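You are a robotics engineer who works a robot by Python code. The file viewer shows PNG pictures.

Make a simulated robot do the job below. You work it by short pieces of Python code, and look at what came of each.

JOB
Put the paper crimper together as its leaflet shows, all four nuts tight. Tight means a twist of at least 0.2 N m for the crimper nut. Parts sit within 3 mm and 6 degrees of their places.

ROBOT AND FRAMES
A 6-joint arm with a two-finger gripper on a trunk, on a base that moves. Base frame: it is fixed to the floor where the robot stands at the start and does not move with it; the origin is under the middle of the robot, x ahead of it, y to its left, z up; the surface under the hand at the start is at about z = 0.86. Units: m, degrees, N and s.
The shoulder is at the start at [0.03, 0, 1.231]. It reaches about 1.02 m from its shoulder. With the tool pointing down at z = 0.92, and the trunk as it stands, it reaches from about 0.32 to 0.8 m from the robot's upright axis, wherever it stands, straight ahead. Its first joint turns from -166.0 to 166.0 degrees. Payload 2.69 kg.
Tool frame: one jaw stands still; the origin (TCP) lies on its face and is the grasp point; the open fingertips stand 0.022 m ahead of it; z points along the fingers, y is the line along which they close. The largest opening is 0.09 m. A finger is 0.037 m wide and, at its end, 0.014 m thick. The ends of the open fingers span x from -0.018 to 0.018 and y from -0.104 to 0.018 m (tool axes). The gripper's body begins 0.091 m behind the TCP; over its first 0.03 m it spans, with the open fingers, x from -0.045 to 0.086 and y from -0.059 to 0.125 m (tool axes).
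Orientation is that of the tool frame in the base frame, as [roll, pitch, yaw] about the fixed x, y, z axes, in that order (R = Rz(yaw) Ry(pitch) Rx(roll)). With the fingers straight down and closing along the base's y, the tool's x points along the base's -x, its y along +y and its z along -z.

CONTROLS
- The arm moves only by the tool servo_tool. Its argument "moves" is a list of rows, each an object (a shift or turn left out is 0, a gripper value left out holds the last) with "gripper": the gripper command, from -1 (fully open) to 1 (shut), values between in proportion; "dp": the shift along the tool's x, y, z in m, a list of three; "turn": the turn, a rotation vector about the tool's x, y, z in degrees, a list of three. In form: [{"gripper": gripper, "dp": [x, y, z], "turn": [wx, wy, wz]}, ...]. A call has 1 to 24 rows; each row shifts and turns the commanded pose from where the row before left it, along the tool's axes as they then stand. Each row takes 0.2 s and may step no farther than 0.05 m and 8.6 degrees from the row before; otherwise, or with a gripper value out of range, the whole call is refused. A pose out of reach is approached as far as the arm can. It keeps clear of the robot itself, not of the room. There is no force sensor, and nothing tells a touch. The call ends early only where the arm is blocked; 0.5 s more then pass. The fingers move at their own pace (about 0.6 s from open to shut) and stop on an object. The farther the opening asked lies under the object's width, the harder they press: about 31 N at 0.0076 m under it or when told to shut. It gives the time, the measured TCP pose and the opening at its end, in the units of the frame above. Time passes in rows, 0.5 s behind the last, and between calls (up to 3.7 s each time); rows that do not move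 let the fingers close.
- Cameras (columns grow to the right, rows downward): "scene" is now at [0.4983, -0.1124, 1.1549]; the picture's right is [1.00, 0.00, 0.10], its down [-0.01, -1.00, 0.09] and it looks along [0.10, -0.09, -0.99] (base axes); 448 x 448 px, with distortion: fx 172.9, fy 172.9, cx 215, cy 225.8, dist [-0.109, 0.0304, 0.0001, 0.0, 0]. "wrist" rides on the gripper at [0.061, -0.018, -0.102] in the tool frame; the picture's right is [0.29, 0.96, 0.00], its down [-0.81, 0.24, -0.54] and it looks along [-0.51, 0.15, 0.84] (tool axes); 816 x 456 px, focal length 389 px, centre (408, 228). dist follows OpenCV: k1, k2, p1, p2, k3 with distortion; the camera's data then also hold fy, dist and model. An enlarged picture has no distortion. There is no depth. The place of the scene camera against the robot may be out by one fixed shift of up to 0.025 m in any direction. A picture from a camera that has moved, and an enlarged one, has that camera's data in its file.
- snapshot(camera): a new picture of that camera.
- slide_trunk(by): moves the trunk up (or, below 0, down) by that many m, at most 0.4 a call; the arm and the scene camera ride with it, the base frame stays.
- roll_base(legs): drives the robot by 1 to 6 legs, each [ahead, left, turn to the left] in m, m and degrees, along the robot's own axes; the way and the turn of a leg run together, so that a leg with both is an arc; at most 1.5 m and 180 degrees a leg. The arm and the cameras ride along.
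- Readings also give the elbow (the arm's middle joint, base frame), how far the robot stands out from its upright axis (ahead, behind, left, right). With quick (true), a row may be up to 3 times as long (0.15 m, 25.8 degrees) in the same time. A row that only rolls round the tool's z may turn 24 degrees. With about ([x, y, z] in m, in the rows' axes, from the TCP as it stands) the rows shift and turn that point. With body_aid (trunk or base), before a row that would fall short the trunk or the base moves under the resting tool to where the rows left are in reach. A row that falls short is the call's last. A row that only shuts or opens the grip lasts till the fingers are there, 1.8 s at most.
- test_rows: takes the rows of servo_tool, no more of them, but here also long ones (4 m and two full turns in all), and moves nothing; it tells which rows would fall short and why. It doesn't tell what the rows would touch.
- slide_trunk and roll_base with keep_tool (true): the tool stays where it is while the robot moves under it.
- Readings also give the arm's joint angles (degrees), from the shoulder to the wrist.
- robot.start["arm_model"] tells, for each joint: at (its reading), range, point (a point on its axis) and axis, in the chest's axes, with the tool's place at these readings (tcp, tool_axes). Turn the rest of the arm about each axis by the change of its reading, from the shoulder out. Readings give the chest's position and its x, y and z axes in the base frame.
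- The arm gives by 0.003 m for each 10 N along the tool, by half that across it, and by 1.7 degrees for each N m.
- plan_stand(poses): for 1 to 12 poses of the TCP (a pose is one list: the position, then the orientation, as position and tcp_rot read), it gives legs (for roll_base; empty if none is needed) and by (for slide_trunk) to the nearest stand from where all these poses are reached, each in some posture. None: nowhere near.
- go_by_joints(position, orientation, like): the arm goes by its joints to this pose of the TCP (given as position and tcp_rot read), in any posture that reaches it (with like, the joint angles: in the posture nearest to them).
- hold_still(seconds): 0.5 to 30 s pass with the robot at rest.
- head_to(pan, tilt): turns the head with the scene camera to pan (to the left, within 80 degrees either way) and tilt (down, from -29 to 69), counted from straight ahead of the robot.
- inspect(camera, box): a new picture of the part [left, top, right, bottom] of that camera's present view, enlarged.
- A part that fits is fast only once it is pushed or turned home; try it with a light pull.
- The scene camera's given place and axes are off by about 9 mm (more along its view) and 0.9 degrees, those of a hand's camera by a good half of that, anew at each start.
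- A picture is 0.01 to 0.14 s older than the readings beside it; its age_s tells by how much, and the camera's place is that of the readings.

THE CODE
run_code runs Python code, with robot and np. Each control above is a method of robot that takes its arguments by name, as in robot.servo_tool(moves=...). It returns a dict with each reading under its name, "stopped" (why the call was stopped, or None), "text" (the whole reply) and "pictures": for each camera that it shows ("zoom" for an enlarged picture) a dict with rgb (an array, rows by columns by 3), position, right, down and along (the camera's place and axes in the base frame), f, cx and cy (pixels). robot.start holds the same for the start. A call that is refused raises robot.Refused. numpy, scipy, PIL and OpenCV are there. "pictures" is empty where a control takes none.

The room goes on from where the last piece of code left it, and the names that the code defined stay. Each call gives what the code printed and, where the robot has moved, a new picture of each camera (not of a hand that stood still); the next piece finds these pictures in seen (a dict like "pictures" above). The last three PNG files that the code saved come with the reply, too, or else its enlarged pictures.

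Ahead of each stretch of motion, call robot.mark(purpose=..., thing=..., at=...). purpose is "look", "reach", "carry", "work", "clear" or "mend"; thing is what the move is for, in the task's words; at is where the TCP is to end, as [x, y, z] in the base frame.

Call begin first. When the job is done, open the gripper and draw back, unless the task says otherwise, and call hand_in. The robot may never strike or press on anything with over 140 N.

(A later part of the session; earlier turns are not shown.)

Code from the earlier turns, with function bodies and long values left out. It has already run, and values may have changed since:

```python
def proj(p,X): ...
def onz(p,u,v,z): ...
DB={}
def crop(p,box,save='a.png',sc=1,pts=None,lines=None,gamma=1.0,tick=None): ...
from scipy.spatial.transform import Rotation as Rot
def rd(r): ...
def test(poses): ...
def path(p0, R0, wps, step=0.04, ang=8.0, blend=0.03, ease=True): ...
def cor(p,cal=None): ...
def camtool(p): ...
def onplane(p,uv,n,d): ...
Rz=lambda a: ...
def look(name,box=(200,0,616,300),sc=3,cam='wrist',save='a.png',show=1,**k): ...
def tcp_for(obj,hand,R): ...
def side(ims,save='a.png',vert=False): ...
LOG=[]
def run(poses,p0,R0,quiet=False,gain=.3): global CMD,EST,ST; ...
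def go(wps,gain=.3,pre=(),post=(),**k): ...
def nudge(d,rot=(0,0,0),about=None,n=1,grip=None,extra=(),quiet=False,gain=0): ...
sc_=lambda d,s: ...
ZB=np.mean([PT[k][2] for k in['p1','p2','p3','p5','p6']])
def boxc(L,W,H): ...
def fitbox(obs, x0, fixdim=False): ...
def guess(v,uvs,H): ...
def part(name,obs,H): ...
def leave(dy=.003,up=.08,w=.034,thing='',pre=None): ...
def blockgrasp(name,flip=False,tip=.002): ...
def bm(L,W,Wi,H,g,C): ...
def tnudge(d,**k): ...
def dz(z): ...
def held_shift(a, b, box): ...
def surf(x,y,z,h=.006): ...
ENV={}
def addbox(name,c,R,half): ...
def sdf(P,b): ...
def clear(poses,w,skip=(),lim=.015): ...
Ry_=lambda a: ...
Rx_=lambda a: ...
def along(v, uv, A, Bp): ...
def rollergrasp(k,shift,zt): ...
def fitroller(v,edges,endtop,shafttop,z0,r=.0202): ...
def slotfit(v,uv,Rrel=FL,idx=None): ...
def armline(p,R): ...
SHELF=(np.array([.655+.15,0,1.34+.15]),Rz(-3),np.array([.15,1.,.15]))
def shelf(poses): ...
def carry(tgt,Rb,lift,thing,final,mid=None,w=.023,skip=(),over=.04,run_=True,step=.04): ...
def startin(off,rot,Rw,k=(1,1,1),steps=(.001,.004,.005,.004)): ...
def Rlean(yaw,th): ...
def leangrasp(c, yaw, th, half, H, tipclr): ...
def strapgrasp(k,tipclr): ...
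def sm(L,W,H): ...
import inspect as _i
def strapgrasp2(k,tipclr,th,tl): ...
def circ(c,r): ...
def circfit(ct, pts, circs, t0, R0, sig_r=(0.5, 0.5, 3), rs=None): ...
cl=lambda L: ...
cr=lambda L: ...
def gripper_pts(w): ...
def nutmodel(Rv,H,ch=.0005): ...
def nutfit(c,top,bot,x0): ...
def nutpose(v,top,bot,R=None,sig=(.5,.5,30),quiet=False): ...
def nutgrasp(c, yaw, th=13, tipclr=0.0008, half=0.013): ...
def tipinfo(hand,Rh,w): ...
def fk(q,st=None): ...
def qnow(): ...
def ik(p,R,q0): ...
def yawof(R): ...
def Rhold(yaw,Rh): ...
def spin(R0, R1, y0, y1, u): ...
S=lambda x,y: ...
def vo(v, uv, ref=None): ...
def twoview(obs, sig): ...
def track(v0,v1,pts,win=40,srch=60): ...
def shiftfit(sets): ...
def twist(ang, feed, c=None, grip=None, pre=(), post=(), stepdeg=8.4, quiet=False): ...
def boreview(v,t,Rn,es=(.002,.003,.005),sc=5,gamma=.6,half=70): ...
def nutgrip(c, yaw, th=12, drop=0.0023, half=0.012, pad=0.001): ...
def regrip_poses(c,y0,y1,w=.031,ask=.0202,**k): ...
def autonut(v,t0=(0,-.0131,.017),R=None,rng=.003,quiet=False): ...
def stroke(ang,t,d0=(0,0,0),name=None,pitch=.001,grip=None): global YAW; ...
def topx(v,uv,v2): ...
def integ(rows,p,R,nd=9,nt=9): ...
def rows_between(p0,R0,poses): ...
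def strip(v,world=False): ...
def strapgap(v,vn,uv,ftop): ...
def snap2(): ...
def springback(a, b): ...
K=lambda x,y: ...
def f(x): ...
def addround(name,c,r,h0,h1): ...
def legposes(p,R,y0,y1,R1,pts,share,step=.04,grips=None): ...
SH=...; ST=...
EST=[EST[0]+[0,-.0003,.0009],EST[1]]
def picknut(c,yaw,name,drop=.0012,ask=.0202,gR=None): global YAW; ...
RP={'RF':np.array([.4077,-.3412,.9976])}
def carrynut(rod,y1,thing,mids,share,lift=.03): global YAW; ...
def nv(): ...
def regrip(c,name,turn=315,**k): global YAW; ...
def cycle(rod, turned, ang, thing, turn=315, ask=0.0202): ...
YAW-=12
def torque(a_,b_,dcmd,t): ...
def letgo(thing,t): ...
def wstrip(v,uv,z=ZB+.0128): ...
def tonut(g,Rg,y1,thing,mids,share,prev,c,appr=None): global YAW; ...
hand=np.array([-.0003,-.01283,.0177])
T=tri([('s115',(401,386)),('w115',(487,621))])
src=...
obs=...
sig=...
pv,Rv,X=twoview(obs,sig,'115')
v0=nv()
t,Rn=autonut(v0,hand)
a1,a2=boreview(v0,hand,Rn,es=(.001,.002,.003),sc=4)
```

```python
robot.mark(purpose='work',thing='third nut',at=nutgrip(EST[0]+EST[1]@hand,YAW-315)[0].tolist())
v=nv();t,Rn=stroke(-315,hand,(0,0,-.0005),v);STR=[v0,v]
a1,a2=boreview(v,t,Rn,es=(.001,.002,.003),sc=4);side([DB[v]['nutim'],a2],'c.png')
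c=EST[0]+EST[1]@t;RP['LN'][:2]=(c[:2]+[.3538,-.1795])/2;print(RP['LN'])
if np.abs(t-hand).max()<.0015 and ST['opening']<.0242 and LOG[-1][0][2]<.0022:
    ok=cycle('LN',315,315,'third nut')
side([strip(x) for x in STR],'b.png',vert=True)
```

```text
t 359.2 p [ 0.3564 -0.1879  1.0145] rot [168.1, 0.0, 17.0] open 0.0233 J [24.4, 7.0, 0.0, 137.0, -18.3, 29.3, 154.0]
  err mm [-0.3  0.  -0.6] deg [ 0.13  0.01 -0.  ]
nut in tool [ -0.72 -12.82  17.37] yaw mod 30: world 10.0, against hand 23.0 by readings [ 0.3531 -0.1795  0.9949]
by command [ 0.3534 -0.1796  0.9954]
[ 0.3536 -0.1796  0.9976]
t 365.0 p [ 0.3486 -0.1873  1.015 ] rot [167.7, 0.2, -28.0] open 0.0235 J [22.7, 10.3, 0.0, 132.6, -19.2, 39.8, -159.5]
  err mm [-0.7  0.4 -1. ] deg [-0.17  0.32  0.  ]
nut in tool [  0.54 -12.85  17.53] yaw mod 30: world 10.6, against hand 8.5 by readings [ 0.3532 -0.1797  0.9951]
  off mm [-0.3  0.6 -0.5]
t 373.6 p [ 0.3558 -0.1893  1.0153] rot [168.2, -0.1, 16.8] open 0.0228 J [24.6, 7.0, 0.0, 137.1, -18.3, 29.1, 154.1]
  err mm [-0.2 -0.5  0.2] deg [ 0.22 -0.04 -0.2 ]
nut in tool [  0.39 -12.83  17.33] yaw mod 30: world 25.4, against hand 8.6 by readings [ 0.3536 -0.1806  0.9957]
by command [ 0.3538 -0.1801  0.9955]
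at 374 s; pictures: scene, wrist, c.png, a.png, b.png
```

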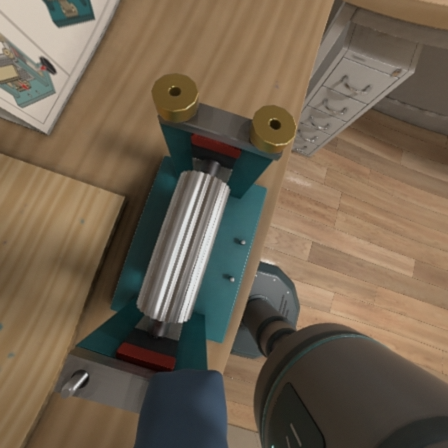

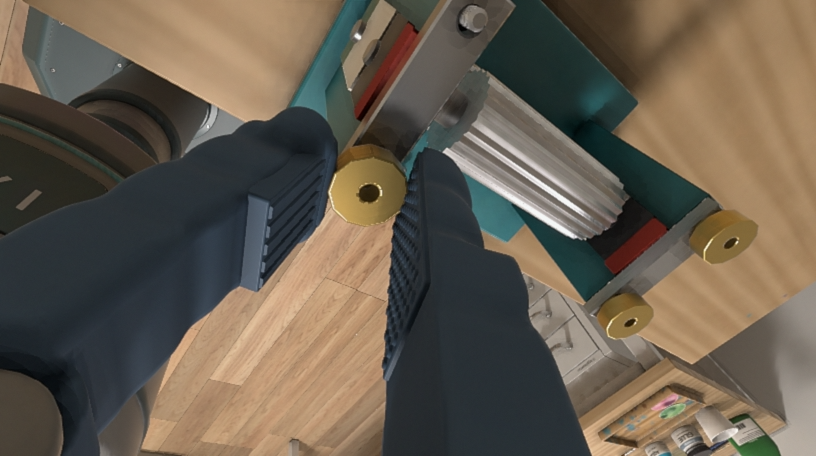

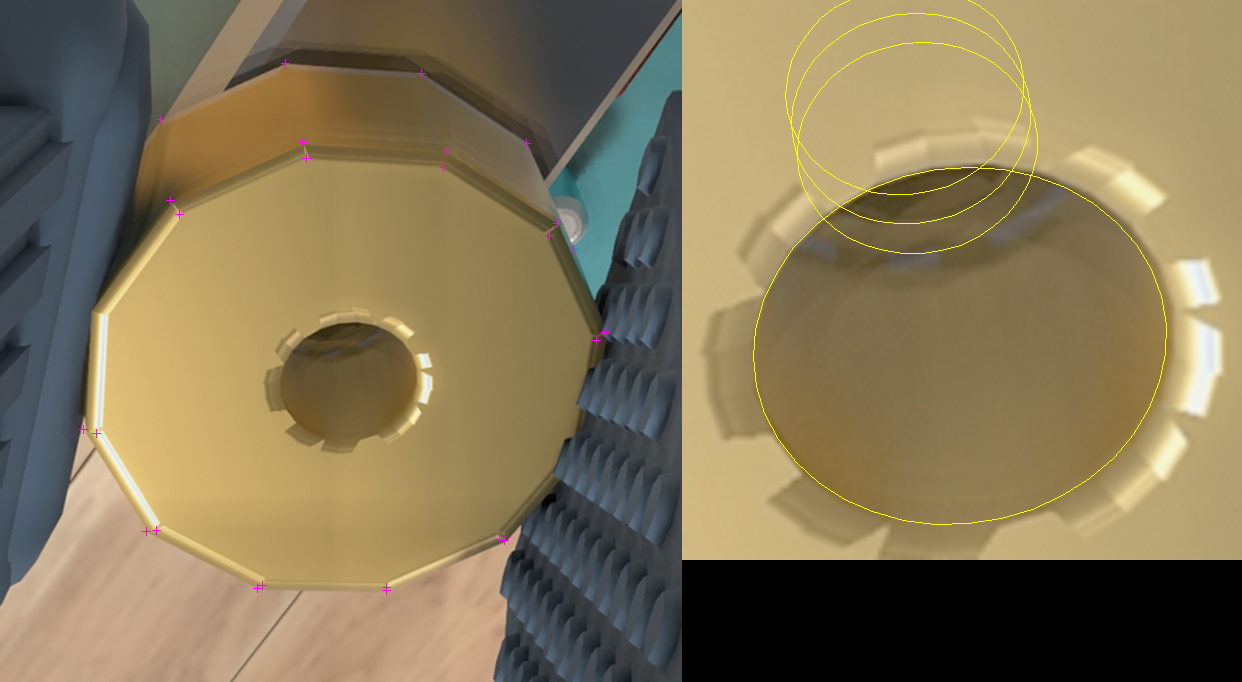

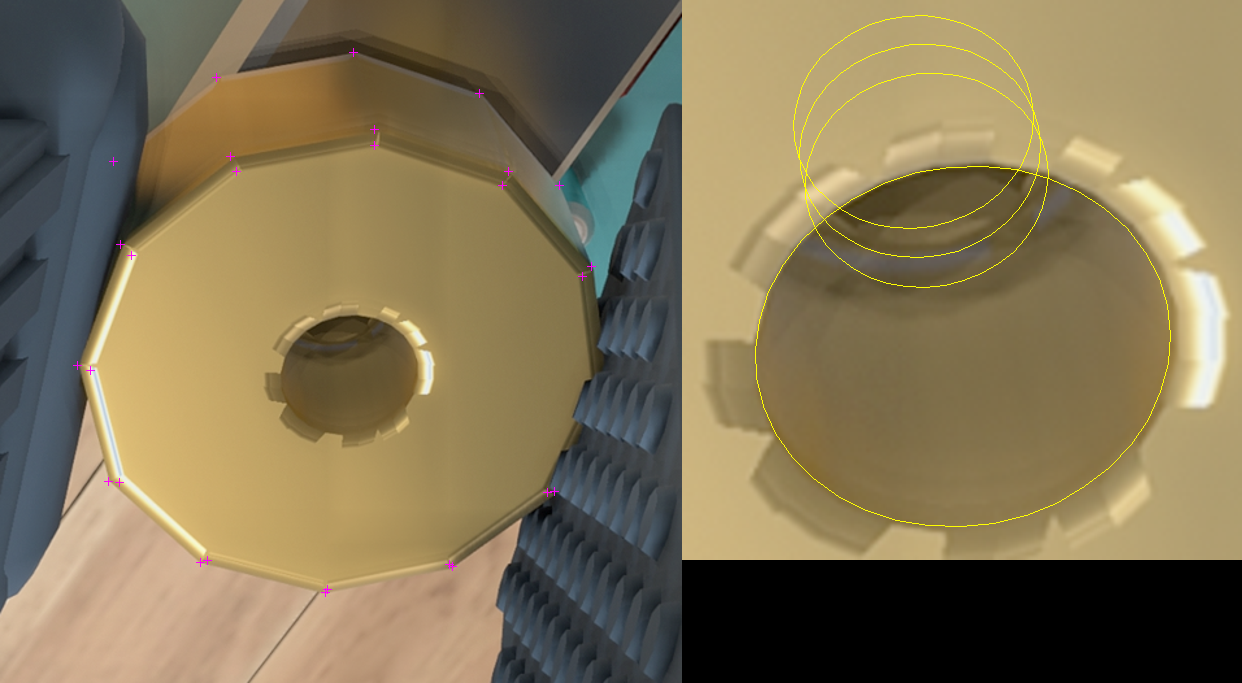

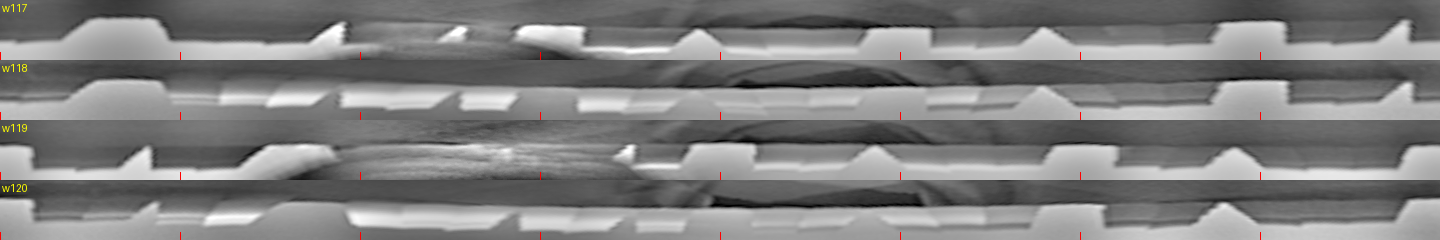

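```python
STR=[]
ok=cycle('LN',630,315,'third nut') and cycle('LN',945,315,'third nut') and cycle('LN',1260,255,'third nut',ask=0)
side([strip(x) for x in STR],'b.png',vert=True)
```

```text
t 379.9 p [ 0.3489 -0.1877  1.0136] rot [167.9, 0.5, -28.0] open 0.0234 J [22.9, 10.5, 0.0, 132.4, -18.7, 40.1, -160.2]
  err mm [-0.4  0.  -1.5] deg [0.15 0.49 0.  ]
nut in tool [  0.34 -12.8   17.82] yaw mod 30: world 24.1, against hand 22.0 by readings [ 0.3532 -0.18    0.9935]
  off mm [-0.1  0.6 -0.2]
t 388.4 p [ 0.3563 -0.1881  1.0159] rot [168.3, 0.1, 17.2] open 0.0233 J [24.6, 7.0, 0.0, 137.0, -18.1, 29.2, 153.5]
  err mm [0.3 0.5 1.6] deg [0.26 0.18 0.2 ]
nut in tool [  0.01 -12.86  18.16] yaw mod 30: world 10.5, against hand 23.3 by readings [ 0.3536 -0.1796  0.9955]
by command [ 0.3534 -0.1802  0.9938]
t 393.8 p [ 0.3496 -0.1875  1.0144] rot [168.0, 0.2, -27.8] open 0.0237 J [22.9, 10.4, 0.0, 132.6, -18.9, 39.6, -160.2]
  err mm [0.3 0.2 0.1] deg [0.09 0.18 0.2 ]
nut in tool [ -0.27 -12.9   18.06] yaw mod 30: world 8.8, against hand 6.6 by readings [ 0.3534 -0.1795  0.994 ]
  off mm [0.4 0.2 0.1]
t 402.4 p [ 0.3563 -0.1878  1.0151] rot [167.9, 0.3, 17.0] open 0.0232 J [24.4, 7.1, 0.0, 137.0, -18.9, 29.2, 154.6]
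  err mm [0.3 0.4 1.7] deg [-0.18  0.26  0.  ]
nut in tool [ -0.4  -12.94  18.31] yaw mod 30: world 25.6, against hand 8.5 by readings [ 0.3532 -0.1795  0.9945]
by command [ 0.3531 -0.1798  0.9928]
t 408.0 p [ 0.3484 -0.1855  1.0128] rot [168.0, 0.4, -28.0] open 0.0229 J [22.9, 10.6, 0.0, 132.4, -18.7, 39.9, -160.2]
  err mm [-0.9  2.2 -0.6] deg [ 0.19  0.35 -0.  ]
nut in tool [  0.31 -12.69  18.51] yaw mod 30: world 23.8, against hand 21.7 by readings [ 0.3526 -0.178   0.9921]
  off mm [0.1 0.8 0.5]
t 415.2 p [ 0.3627 -0.1824  1.0131] rot [168.0, 0.2, 77.5] open 0.0229 J [31.2, 6.0, 0.0, 138.8, 9.2, 24.0, 63.1]
  err mm [0.9 0.1 0.4] deg [-0.2   0.04  0.5 ]
nut in tool [  0.02 -12.46  18.39] yaw mod 30: world 12.0, against hand 24.5 by readings [ 0.3545 -0.1806  0.9925]
by command [ 0.3537 -0.1806  0.9921]
at 415 s; pictures: scene, wrist, a.png, b.png
```

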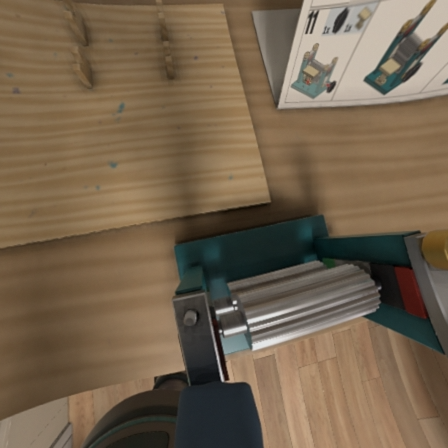

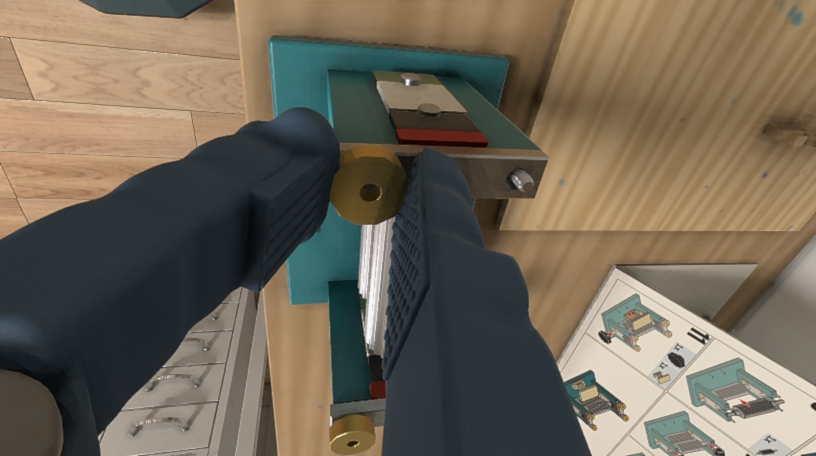

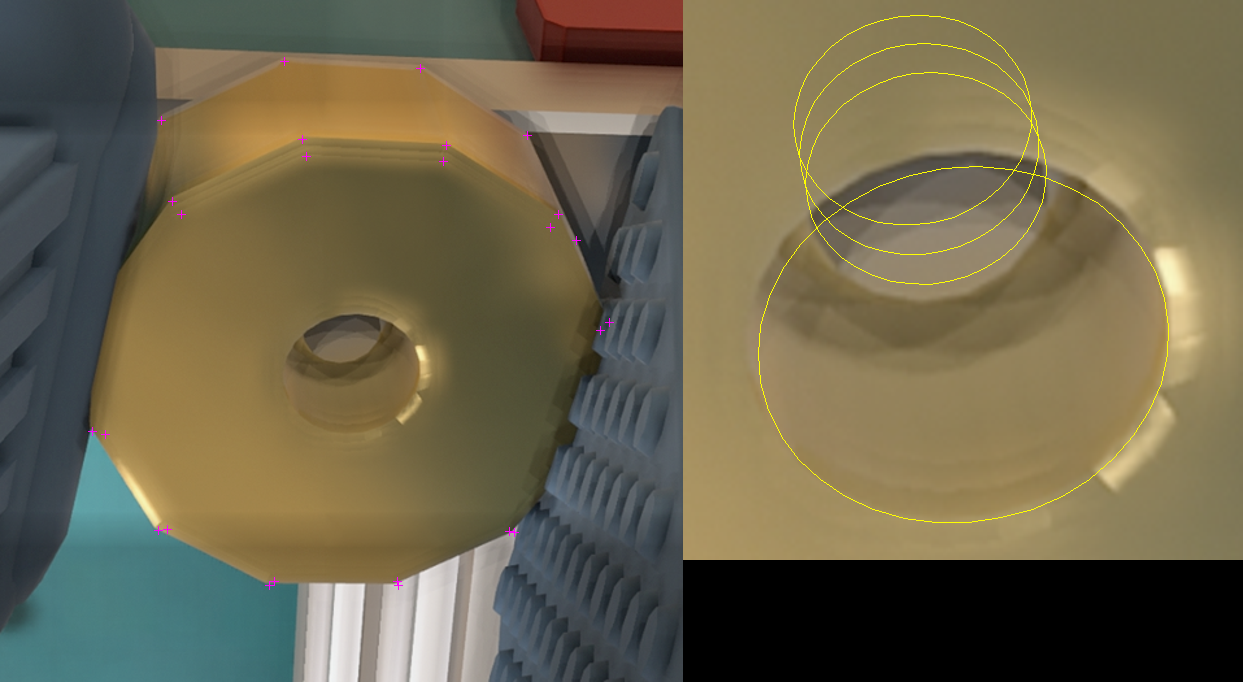

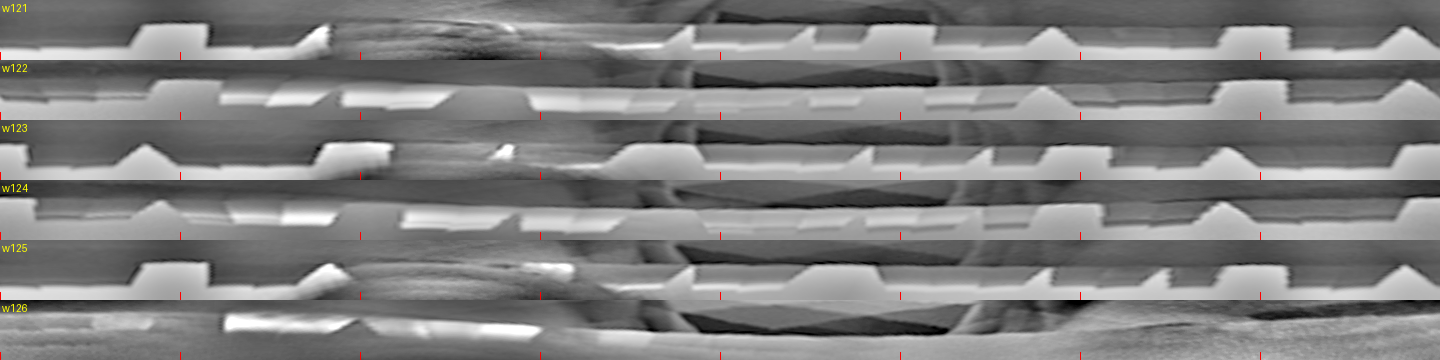

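```python
import inspect as _i
v=letgo('third nut',np.array([0,-.0126,.018]));print(v,YAW,EST[0])
```

```text
t 415.9 p [ 0.3628 -0.1842  1.0136] rot [167.9, -0.3, 77.1] open 0.0337 J [31.5, 6.2, 0.0, 138.6, 10.2, 24.1, 62.5]
  err mm [-0.5 -1.3  0.9] deg [ 0.27 -0.16  0.1 ]
217 turn deg [ 0.4   -0.124 -0.605] shift mm [ 0.3  -2.1   0.69] med res 0.21
force on hand [ 7.8 11.8 -2.3] twist about TCP 0.36, on the nut 0.47 N m
nut in tool [  0.81 -13.18  17.83] yaw mod 30: world 11.9, against hand 24.8 by readings [ 0.3541 -0.1813  0.9934]
w127 -103 [ 0.3633 -0.1829  1.0127]
at 416 s; pictures: scene, wrist, a.png
```

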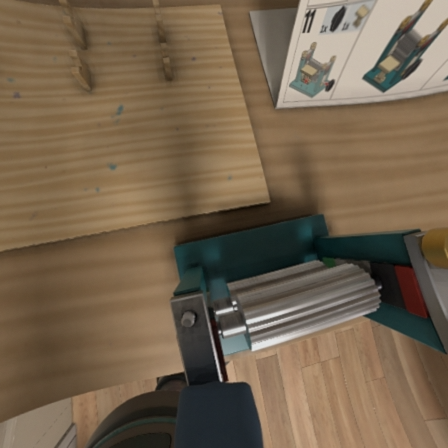

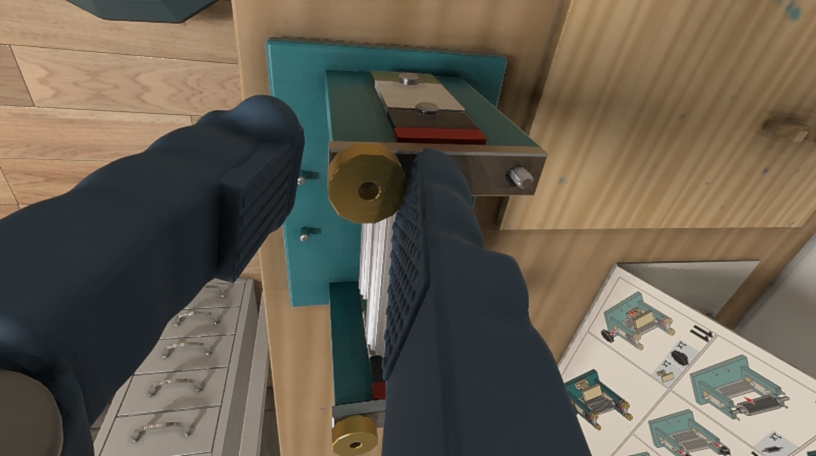

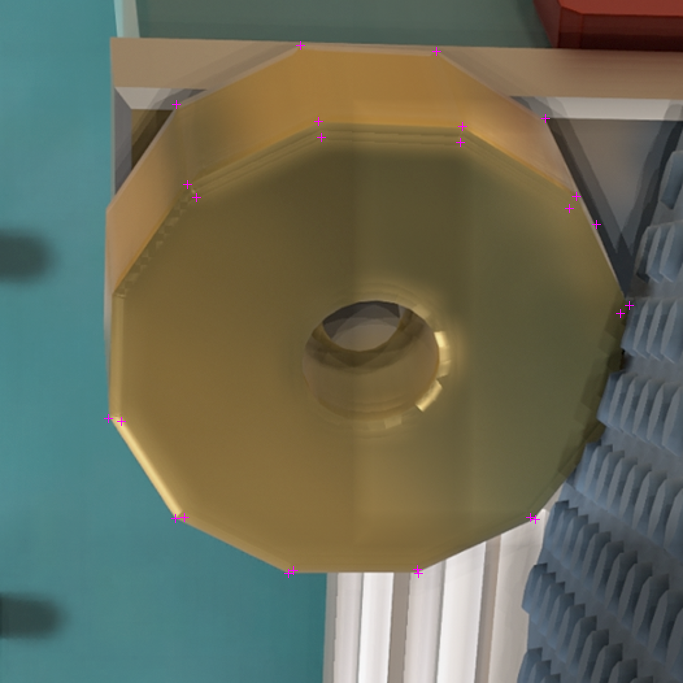

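```python
addround('nutLN',(.3536,-.1796),.013,.9895,1.0026)
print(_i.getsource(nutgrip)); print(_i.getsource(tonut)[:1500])
for k in ['sign','wall','feedtable','n4a','knoba','R1cradle','R2cradle']: print(k,np.round(ENV[k][0],4),np.round(yawof(ENV[k][1]),1) if 0 else np.round(Rot.from_matrix(ENV[k][1]).as_euler('xyz',degrees=True),1),ENV[k][2])
print(SHELF, SH)
print(list(DB.keys())[-40:])
```

```text
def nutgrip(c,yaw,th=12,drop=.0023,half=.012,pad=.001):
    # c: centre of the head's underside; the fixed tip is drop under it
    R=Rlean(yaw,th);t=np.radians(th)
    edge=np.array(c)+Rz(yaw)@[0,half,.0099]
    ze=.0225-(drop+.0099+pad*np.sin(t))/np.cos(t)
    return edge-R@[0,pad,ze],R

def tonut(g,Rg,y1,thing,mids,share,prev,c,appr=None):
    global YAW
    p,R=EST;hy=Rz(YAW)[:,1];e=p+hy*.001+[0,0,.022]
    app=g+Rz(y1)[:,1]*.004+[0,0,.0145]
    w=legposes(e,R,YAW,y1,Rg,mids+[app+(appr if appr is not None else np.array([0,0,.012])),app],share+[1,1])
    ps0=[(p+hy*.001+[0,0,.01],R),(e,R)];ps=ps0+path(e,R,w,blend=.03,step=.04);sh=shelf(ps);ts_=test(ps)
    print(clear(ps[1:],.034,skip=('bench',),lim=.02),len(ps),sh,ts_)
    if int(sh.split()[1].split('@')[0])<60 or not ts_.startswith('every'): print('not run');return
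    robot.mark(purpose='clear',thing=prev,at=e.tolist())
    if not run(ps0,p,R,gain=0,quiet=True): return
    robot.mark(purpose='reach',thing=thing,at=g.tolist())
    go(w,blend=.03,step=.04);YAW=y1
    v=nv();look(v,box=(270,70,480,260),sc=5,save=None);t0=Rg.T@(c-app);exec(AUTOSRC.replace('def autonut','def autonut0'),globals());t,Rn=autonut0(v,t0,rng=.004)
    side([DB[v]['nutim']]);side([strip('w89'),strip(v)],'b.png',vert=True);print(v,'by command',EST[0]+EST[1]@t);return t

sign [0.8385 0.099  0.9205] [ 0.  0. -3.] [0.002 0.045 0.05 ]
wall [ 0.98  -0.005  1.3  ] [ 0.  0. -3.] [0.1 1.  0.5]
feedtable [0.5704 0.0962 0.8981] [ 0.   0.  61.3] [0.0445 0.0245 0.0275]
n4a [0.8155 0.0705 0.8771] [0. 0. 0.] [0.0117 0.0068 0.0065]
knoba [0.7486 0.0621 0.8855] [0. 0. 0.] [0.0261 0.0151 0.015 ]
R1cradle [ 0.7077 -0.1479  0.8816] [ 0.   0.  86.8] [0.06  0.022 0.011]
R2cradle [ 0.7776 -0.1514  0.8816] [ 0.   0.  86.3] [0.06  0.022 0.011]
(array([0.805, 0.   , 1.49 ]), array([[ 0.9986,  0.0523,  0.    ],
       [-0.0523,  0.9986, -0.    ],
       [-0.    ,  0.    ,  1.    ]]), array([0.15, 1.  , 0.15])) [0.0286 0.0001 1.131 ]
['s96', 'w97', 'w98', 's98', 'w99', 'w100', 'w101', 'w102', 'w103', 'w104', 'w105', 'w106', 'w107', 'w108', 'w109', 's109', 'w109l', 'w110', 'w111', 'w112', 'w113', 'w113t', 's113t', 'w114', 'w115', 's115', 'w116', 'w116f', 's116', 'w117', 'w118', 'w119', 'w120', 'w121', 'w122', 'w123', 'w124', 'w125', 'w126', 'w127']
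at 416 s; pictures: none, as the robot has not moved
```

```python
c4=np.array([.8155,.0708,ZB+.008]);rows=[]
for k,p in DB.items():
    try:
        if 'st' not in p: continue
        q=cor(k);uv=proj(q,c4)[0];d=(c4-q['position'])@q['along']
        h,w=p['rgb'].shape[:2]
        if d>0 and 10<uv[0]<w-10 and 10<uv[1]<h-10: rows.append((q['f']/d*.026,k,uv.round(),round(d,2),(h,w)))
    except Exception as e: pass
rows.sort(key=lambda r:-r[0])
for r in rows[:14]: print(r)
ims=[]
for r in rows[:4]:
    s=r[0]*4;uv=r[2];ims.append(crop(r[1],[uv[0]-s,uv[1]-s,uv[0]+s,uv[1]+s],None,400/(2*s)))
side(ims)
```

```text
(np.float64(271.27578520124933), 's96', array([1118.,  910.]), np.float64(0.1), (1609, 1660))
(np.float64(190.19740069514148), 's31', array([1139.,  629.]), np.float64(0.09), (1195, 1771))
(np.float64(157.6428970268182), 'w31f', array([ 40., 982.]), np.float64(0.19), (1149, 1112))
(np.float64(135.08216319476497), 's56', array([1824.,  377.]), np.float64(0.13), (1510, 1979))
(np.float64(126.30394629124322), 'w56f', array([383., 541.]), np.float64(0.32), (716, 1112))
(np.float64(119.35035168987618), 'w84k', array([443., 450.]), np.float64(0.51), (996, 1020))
(np.float64(114.98136470727056), 'w8f', array([ 560., 1050.]), np.float64(0.26), (1368, 2448))
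(np.float64(112.77440917135992), 's8', array([1585., 1489.]), np.float64(0.16), (1598, 1910))
(np.float64(91.06628417922428), 's2', array([2186.,  633.]), np.float64(0.3), (2701, 2367))
(np.float64(90.89972158498607), 's3', array([2421., 1460.]), np.float64(0.25), (2074, 2475))
(np.float64(70.27525296105968), 'w1', array([ 697., 1237.]), np.float64(0.43), (1368, 2448))
(np.float64(56.54291954571609), 'w0', array([ 901., 1133.]), np.float64(0.54), (1209, 1649))
at 416 s; pictures: a.png
```

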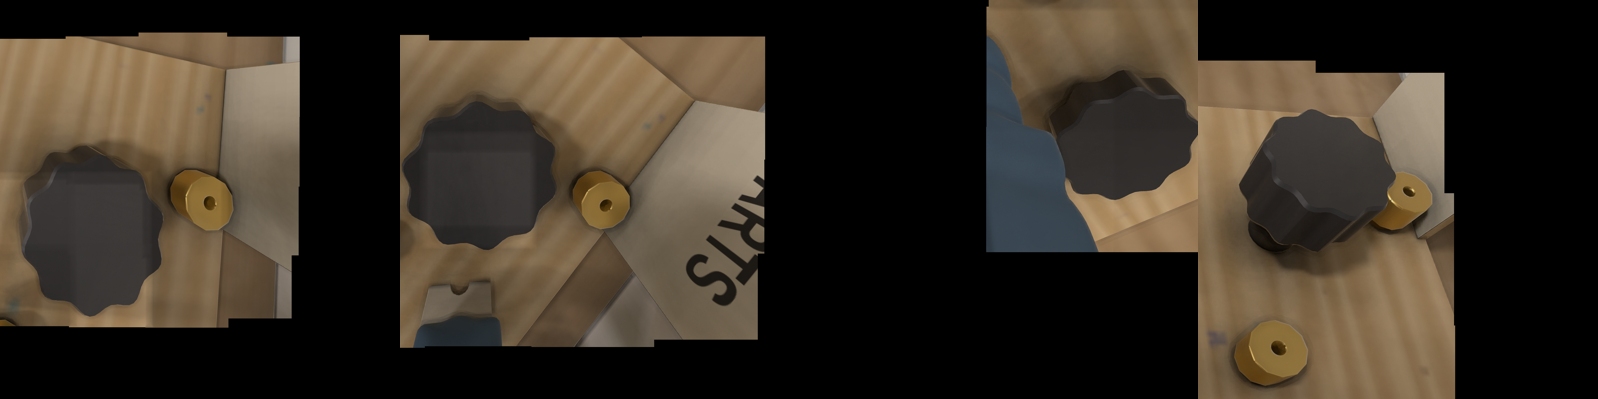

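```python
c4=np.array([.8155,.0708,ZB+.003])
def grip4(yaw,off,pitch,th=12,drop=.0005):
    g,R=nutgrip(c4,yaw,th=th,drop=drop)
    hy=Rz(yaw)[:,1];hx=Rz(yaw)[:,0]
    D=Rot.from_rotvec(-hy*np.radians(pitch)).as_matrix()   # top leans toward the robot
    piv=c4+[0,0,.005]
    return piv+D@(g-piv)-hx*off,D@R
for yaw in (-15.8,-10,-3,5):
  for off,pitch in ((.003,3),(.004,3),(.004,6),(.005,4),(.003,8),(.002,10)):
    g,R=grip4(yaw,off,pitch)
    print(yaw,off,pitch,np.round(g,4),clear([(g+Rz(yaw)[:,1]*.003,R)],.0305,skip=('bench','n4a','n4b','n4c'),lim=.02))
```

```text
-15.8 0.003 3 [0.8141 0.0801 0.8947] sign-fixed -1.9@0; board-moving 1.2@0; board-fixed 1.5@0; wall-body 5.6@0; sign-moving 8.6@0; knobc-moving 10.7@0; knoba-moving 10.7@0; sign-body 13.7@0; knoba-fixed 19.4@0; knobb-fixed 19.4@0
-15.8 0.004 3 [0.8132 0.0804 0.8947] sign-fixed -1.9@0; board-moving 1.2@0; board-fixed 1.5@0; wall-body 6.6@0; sign-moving 9.4@0; knobc-moving 9.7@0; knoba-moving 9.8@0; sign-body 13.7@0; knoba-fixed 18.8@0; knobb-fixed 18.8@0
-15.8 0.004 6 [0.8124 0.0806 0.8946] sign-fixed -2.0@0; board-moving 0.3@0; board-fixed 0.6@0; knobc-moving 8.6@0; knoba-moving 8.7@0; sign-moving 9.5@0; wall-body 13.5@0; sign-body 15.8@0; knoba-fixed 17.9@0; knobb-fixed 17.9@0
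-15.8 0.005 4 [0.812  0.0807 0.8946] sign-fixed -1.9@0; board-moving 0.9@0; board-fixed 1.2@0; knobc-moving 8.6@0; knoba-moving 8.6@0; wall-body 9.9@0; sign-moving 10.3@0; sign-body 14.4@0; knoba-fixed 17.9@0; knobb-fixed 17.9@0; knobb-moving 19.7@0
-15.8 0.003 8 [0.8128 0.0805 0.8945] sign-fixed -1.9@0; board-moving -0.3@0; board-fixed -0.0@0; knobc-moving 7.9@0; knoba-moving 7.9@0; sign-moving 8.7@0; sign-body 16.6@0; wall-body 17.1@0; knoba-fixed 17.6@0; knobb-fixed 17.6@0; knobb-moving 20.0@0
-15.8 0.002 10 [0.8132 0.0804 0.8944] sign-fixed -2.0@0; board-moving -1.0@0; board-fixed -0.6@0; knobc-moving 7.2@0; knoba-moving 7.2@0; sign-moving 7.9@0; knoba-fixed 17.3@0; knobb-fixed 17.3@0; sign-body 17.7@0; knobb-moving 19.6@0
-10 0.003 3 [0.8132 0.0799 0.8947] sign-fixed -2.0@0; board-moving 1.2@0; board-fixed 1.5@0; sign-moving 6.4@0; sign-body 13.5@0; knobc-moving 13.9@0; knoba-moving 14.0@0; wall-body 16.4@0; knobb-fixed 16.8@0; knoba-fixed 16.8@0
-10 0.004 3 [0.8122 0.0801 0.8947] sign-fixed -2.0@0; board-moving 1.2@0; board-fixed 1.5@0; sign-moving 7.3@0; knobc-moving 12.9@0; knoba-moving 13.0@0; sign-body 13.5@0; knoba-fixed 16.0@0; knobb-fixed 16.0@0; wall-body 17.4@0
-10 0.004 6 [0.8114 0.0803 0.8946] sign-fixed -1.8@0; board-moving 0.3@0; board-fixed 0.6@0; sign-moving 7.4@0; knoba-moving 11.6@0; knobc-moving 11.6@0; knoba-fixed 14.9@0; knobb-fixed 14.9@0; sign-body 15.3@0
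-10 0.005 4 [0.811  0.0803 0.8946] sign-fixed -2.0@0; board-moving 0.9@0; board-fixed 1.2@0; sign-moving 8.3@0; knoba-moving 11.6@0; knobc-moving 11.8@0; sign-body 14.0@0; knoba-fixed 14.9@0; knobb-fixed 14.9@0
-10 0.003 8 [0.8118 0.0802 0.8945] sign-fixed -1.6@0; board-moving -0.3@0; board-fixed -0.0@0; sign-moving 6.5@0; knoba-moving 11.1@0; knobc-moving 11.1@0; knoba-fixed 14.9@0; knobb-fixed 14.9@0; sign-body 16.5@0
-10 0.002 10 [0.8123 0.0801 0.8944] sign-fixed -1.4@0; board-moving -1.0@0; board-fixed -0.6@0; sign-moving 5.7@0; knoba-moving 10.6@0; knobc-moving 10.6@0; knoba-fixed 14.5@0; knobb-fixed 14.5@0; sign-body 17.4@0
-3 0.003 3 [0.8121 0.0796 0.8947] sign-fixed -0.1@0; board-moving 1.2@0; board-fixed 1.5@0; sign-moving 4.0@0; sign-body 12.9@0; knobb-fixed 14.1@0; knoba-fixed 14.1@0; knobc-moving 16.8@0; knoba-moving 16.9@0; wall-wrist 19.0@0
-3 0.004 3 [0.8111 0.0796 0.8947] sign-fixed 0.9@0; board-moving 1.2@0; board-fixed 1.5@0; sign-moving 5.0@0; sign-body 12.9@0; knobb-fixed 13.2@0; knoba-fixed 13.2@0; knobc-moving 15.8@0; knoba-moving 15.9@0; wall-wrist 20.0@0
-3 0.004 6 [0.8103 0.0797 0.8946] board-moving 0.3@0; board-fixed 0.6@0; sign-fixed 2.3@0; sign-moving 5.0@0; knobb-fixed 11.8@0; knoba-fixed 11.8@0; sign-body 14.3@0; knobc-moving 14.5@0; knoba-moving 14.5@0
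-3 0.005 4 [0.8098 0.0797 0.8946] board-moving 0.9@0; board-fixed 1.2@0; sign-fixed 2.4@0; sign-moving 6.0@0; knobb-fixed 11.8@0; knoba-fixed 11.8@0; sign-body 13.3@0; knobc-moving 14.4@0; knoba-moving 14.4@0
-3 0.003 8 [0.8107 0.0797 0.8945] board-moving -0.3@0; board-fixed -0.0@0; sign-fixed 2.3@0; sign-moving 4.1@0; knobb-fixed 11.9@0; knoba-fixed 11.9@0; knobc-moving 14.4@0; knoba-moving 14.4@0; sign-body 15.5@0
-3 0.002 10 [0.8112 0.0796 0.8944] board-moving -1.0@0; board-fixed -0.6@0; sign-fixed 2.3@0; sign-moving 3.2@0; knobb-fixed 11.8@0; knoba-fixed 11.9@0; knobc-moving 13.8@0; knoba-moving 13.8@0; sign-body 16.5@0
5 0.003 3 [0.8109 0.079  0.8947] board-moving 1.2@0; sign-fixed 1.4@0; board-fixed 1.5@0; sign-moving 1.6@0; sign-body 11.8@0; knobb-fixed 12.0@0; knoba-fixed 12.1@0; wall-wrist 16.6@0; wall-body 19.4@0
5 0.004 3 [0.8099 0.0789 0.8947] board-moving 1.2@0; board-fixed 1.5@0; sign-fixed 2.4@0; sign-moving 2.6@0; knobb-fixed 11.1@0; knoba-fixed 11.1@0; sign-body 12.0@0; wall-wrist 17.6@0; knobc-moving 19.5@0; knoba-moving 19.5@0
5 0.004 6 [0.8091 0.0789 0.8946] board-moving 0.3@0; board-fixed 0.6@0; sign-moving 2.6@0; sign-fixed 3.8@0; knobb-fixed 9.6@0; knoba-fixed 9.6@0; sign-body 13.4@0; knobc-moving 18.6@0; knoba-moving 18.6@0
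5 0.005 4 [0.8087 0.0788 0.8946] board-moving 0.9@0; board-fixed 1.2@0; sign-moving 3.6@0; sign-fixed 3.8@0; knobb-fixed 9.6@0; knoba-fixed 9.6@0; sign-body 12.5@0; knobc-moving 18.3@0; knoba-moving 18.3@0
5 0.003 8 [0.8095 0.0789 0.8945] board-moving -0.3@0; board-fixed -0.0@0; sign-moving 1.6@0; sign-fixed 3.8@0; knobb-fixed 9.7@0; knoba-fixed 9.7@0; sign-body 14.3@0; knobc-moving 18.8@0; knoba-moving 18.8@0
5 0.002 10 [0.81   0.0789 0.8944] board-moving -1.0@0; board-fixed -0.6@0; sign-moving 0.7@0; sign-fixed 3.8@0; knobb-fixed 9.9@0; knoba-fixed 10.0@0; sign-body 15.5@0; knobc-moving 18.6@0; knoba-moving 18.6@0
at 416 s; pictures: none, as the robot has not moved
```

```python
y1=-3;g,Rg=grip4(y1,.005,4)
p,R=EST;hy=Rz(YAW)[:,1];e=p+hy*.001+[0,0,.022]
app=g+Rz(y1)[:,1]*.004+[0,0,.0145]
mids=[np.array([.50,-.10,1.025]),np.array([.73,.04,.975])];share=[.35,.9];appr=np.array([-.008,0,.02])
w=legposes(e,R,YAW,y1,Rg,mids+[app+appr,app],share+[1,1])
ps=[(p+hy*.001+[0,0,.01],R),(e,R)]+path(e,R,w,blend=.03,step=.04)
print(clear(ps[1:],.034,skip=('bench',),lim=.03),len(ps),shelf(ps));print(test(ps+[(g,Rg)]))
print(np.round(g,4),np.round(app,4))
```

```text
sign-fixed 2.4@16; nutLNb-moving 6.3@2; nutLNa-moving 6.4@2; sign-moving 6.5@16; n4b-fixed 7.3@16; n4c-fixed 7.3@16; nutLNc-moving 8.1@2; n4c-moving 9.1@16; n4b-moving 9.1@16; knobc-moving 9.5@15; knoba-moving 9.5@15; nutLNc-fixed 11.6@0; nutLNa-fixed 11.6@0; n4a-fixed 12.0@16; rodLF-fixed 12.5@2; n4a-moving 12.8@16; rodLN-moving 12.9@2; nutLNb-fixed 13.2@0; board-moving 14.7@16; board-fixed 15.7@16; knoba-fixed 16.1@15; knobb-fixed 16.1@15; strapL-moving 19.4@2; rodLN-fixed 20.3@0; strapL-fixed 20.6@2; knobb-moving 20.7@15; rodLF-moving 21.7@3; knobc-fixed 22.7@14; wall-wrist 23.5@16; redL-moving 27.0@3; sign-body 27.1@16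; frameL-moving 27.9@2; frameL-fixed 29.1@2 18 shelf 91@13
every row is in reach
[0.8098 0.0797 0.8946] [0.81   0.0837 0.9091]
at 416 s; pictures: scene, wrist
```

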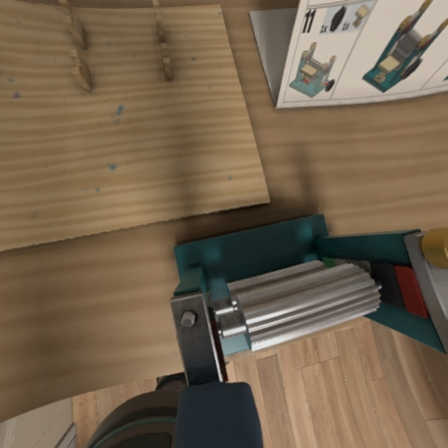

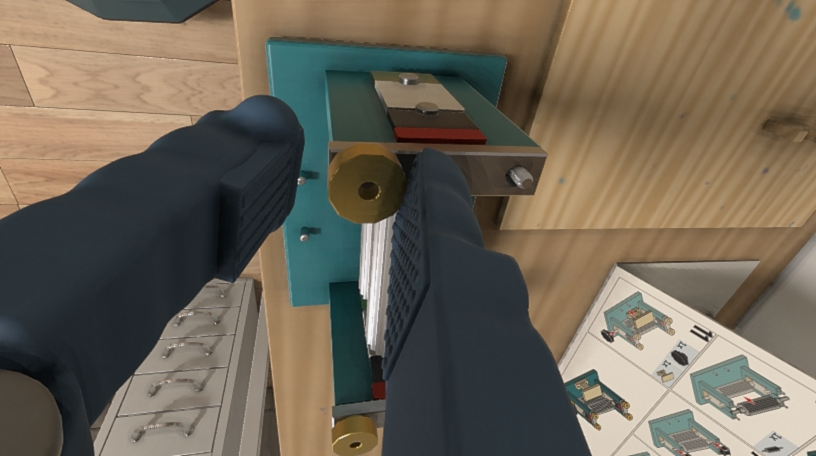

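```python
mids=[np.array([.45,-.135,1.042]),np.array([.73,.04,.977])];share=[.22,.9]
t=tonut(g+[-.003,0,0],Rg,y1,'fourth nut',mids,share,'third nut',c4,appr=np.array([-.005,0,.02]))
```

```text
sign-fixed 5.4@16; n4b-fixed 7.4@16; n4c-fixed 7.4@16; knobc-moving 9.0@15; knoba-moving 9.0@15; sign-moving 9.3@16; n4c-moving 9.4@16; n4b-moving 9.4@16; nutLNc-fixed 11.6@0; nutLNa-fixed 11.6@0; n4a-fixed 12.0@16; nutLNa-moving 12.5@1; nutLNc-moving 12.5@1; n4a-moving 13.1@16; nutLNb-fixed 13.2@0; nutLNb-moving 13.2@1; board-moving 14.7@16; knoba-fixed 15.6@15; knobb-fixed 15.6@15; board-fixed 15.7@16; rodLN-moving 19.0@2; rodLF-fixed 19.0@2 18 shelf 90@13 every row is in reach
t 421.0 p [0.8064 0.0853 0.9065] rot [168.0, 3.5, 177.2] open 0.0337 J [-2.7, 68.5, 0.0, 42.9, 12.9, 64.2, 0.0]
  err mm [-0.6  1.6 -2.6] deg [0.03 0.5  0.2 ]
nut in tool [-10.2  -19.91  30.52] yaw mod 30: world 22.2, against hand 24.2 by readings [0.818  0.0716 0.8732]
w128 by command [0.8186 0.0704 0.8751]
at 421 s; pictures: scene, wrist, a.png, b.png
```

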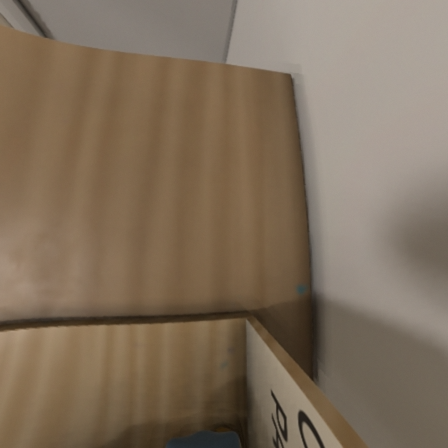

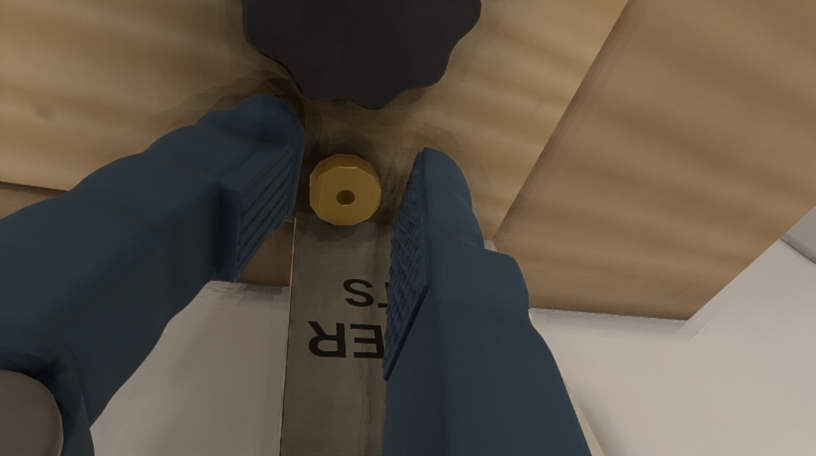

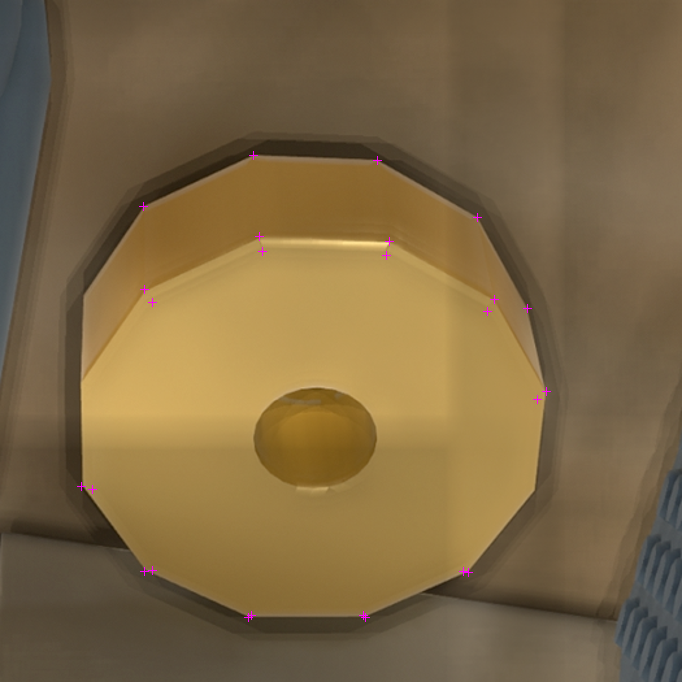

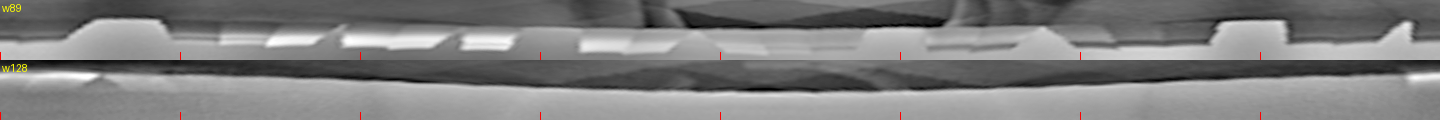

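```python
v='w128';tt,Rn=autonut(v,t,rng=.001);side([strip('w89'),strip(v)],'b.png',vert=True)
cn=EST[0]+EST[1]@tt;print(cn)
look('w128s',box=(270,180,420,330),sc=6,save='a.png',gamma=.7)
print(DB['w128s']['rgb'].shape)
```

```text
nut in tool [-10.2  -19.91  30.51] yaw mod 30: world 22.2, against hand 24.2 by readings [0.818  0.0716 0.8732]
[0.8186 0.0704 0.8751]
(936, 1051, 3)
at 421 s; pictures: b.png, a.png
```

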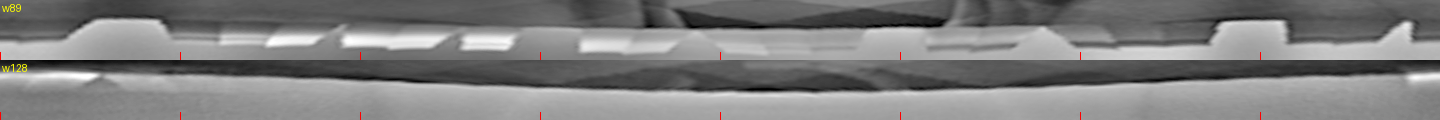

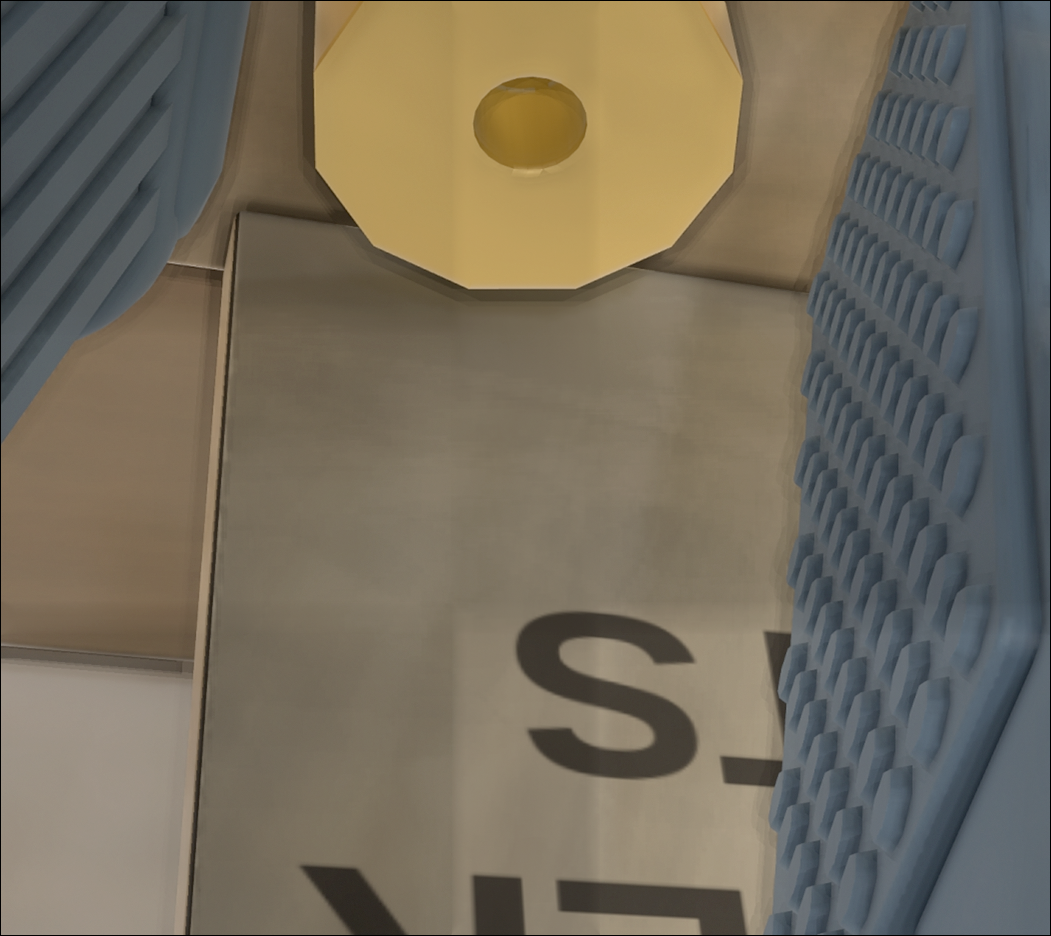

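```python
def camw(v,P=None):
    p,R=P or EST;ct=camtool(DB[v]);q=dict(ct)
    q.update(position=p+R@ct['position'],right=R@ct['right'],down=R@ct['down'],along=R@ct['along']);return q
cw=camw('w128s');zb=cn[2]-.003
for uv in [(241,212),(350,226),(640,268),(805,292),(170,263)]:
    X=onz(cw,*uv,zb);print(np.round(X,4),np.round(Rz(3)@(X-cn)*1e3,1))
a=onz(cw,241,212,zb);b=onz(cw,805,292,zb);print('edge dir',np.degrees(np.arctan2(*(b-a)[1::-1])))
# side edge of sign
for uv in [(232,300),(215,600),(195,900)]:
    n=np.cross(b-a,[0,0,1]);n/=np.linalg.norm(n);print(np.round(onplane(cw,uv,n,n@a),4))
```

```text
[0.8365 0.0548 0.8721] [ 18.7 -14.6  -3. ]
[0.8368 0.0619 0.8721] [18.6 -7.5 -3. ]
[0.8379 0.082  0.8721] [18.6 12.5 -3. ]
[0.8385 0.0941 0.8721] [18.6 24.7 -3. ]
[0.8414 0.0507 0.8721] [ 23.7 -18.5  -3. ]
edge dir 87.0716904794673
[0.8365 0.0547 0.8815]
[0.8365 0.0549 0.9077]
[0.8365 0.0549 0.9277]
at 421 s; pictures: none, as the robot has not moved
```

```python
c4=cn.copy();OLD={k:ENV[k] for k in ('sign','board','knoba','knobb','knobc')}
addbox('sign',[.8387+.002,.0995,.922],Rz(-3),(.002,.045,.05))
for k in ('knoba','knobb','knobc'): ENV[k]=(ENV[k][0]+[.003,0,.0015],)+ENV[k][1:]
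g,Rg=grip4(-3,.0055,4,drop=.0005)
print(clear([(g+Rz(-3)[:,1]*.003,Rg),(g,Rg)],.0305,skip=('bench','n4a','n4b','n4c'),lim=.015),g)
robot.mark(purpose='reach',thing='fourth nut',at=g.tolist())
hand,Rh=picknut(c4,-3,nv(),gR=(g,Rg))
for k in ('knoba','knobb','knobc'): ENV[k]=OLD[k]
```

```text
sign-fixed 1.9@0; board-moving 2.4@0; board-fixed 2.8@0; sign-moving 5.6@0; knobb-fixed 10.4@1; knoba-fixed 10.4@1; sign-body 13.7@0; knobc-moving 14.1@0; knoba-moving 14.1@0 [0.8125 0.0794 0.8962]
t 423.5 p [0.8115 0.0798 0.8956] rot [168.1, 3.7, 177.1] open 0.0239 J [-2.4, 70.5, 0.0, 40.6, 12.8, 64.3, -0.4]
  err mm [-1.  -0.3 -0.6] deg [-0.08  0.3   0.09]
nut in tool [ -5.53 -13.34  19.39] yaw mod 30: world 23.6, against hand 25.7 by readings [0.818  0.0704 0.8743]
at 424 s; pictures: scene, wrist, a.png
```

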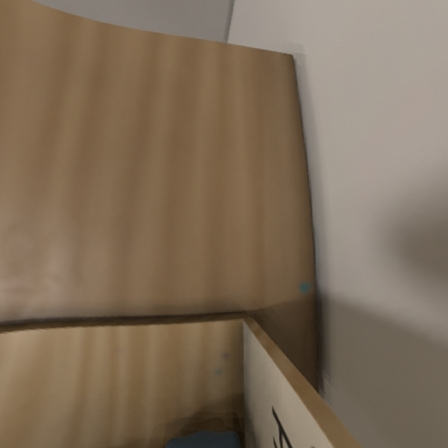

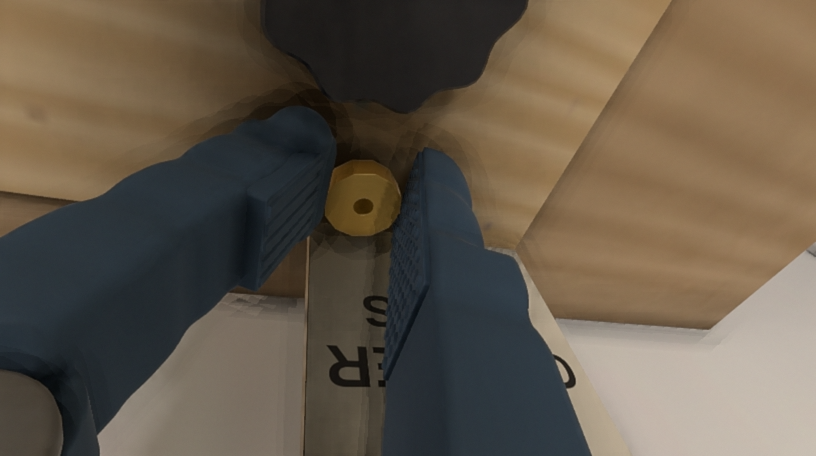

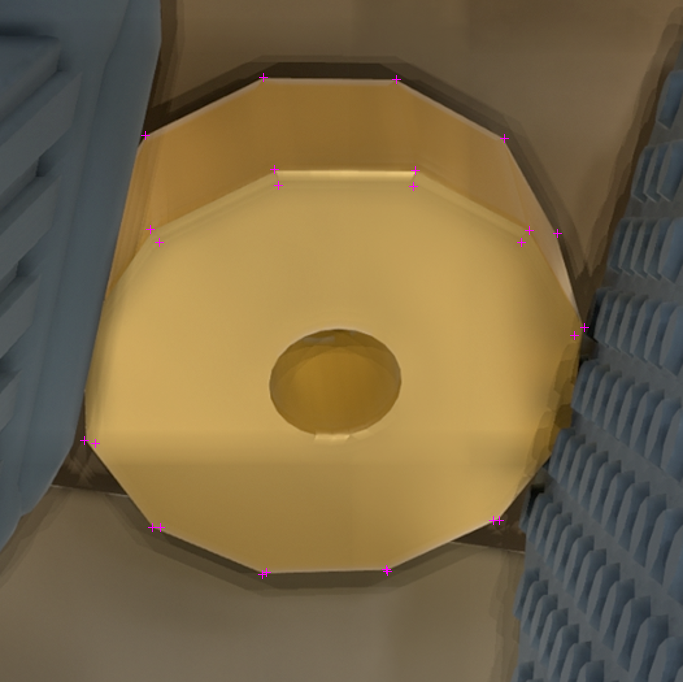

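```python
for k in ('n4a','n4b','n4c'): ENV.pop(k)
p,R=EST
RP['LF']=np.array([.4118,-.181,.9976])
ok=carrynut('LF',153,'fourth nut',[np.array([.74,.05,.985]),np.array([.52,-.11,1.05])],[.12,.7],lift=.05)
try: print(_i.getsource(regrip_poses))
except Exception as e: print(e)
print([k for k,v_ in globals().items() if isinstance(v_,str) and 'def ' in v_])
```

```text
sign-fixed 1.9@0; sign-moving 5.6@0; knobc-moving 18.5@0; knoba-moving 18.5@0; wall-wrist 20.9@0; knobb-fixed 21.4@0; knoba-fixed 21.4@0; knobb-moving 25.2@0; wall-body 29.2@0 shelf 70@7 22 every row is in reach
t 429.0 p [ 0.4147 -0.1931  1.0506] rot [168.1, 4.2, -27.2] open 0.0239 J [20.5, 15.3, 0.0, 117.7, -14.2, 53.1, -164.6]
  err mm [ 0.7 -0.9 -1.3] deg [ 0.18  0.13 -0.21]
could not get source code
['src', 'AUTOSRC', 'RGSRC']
at 429 s; pictures: scene, wrist
```

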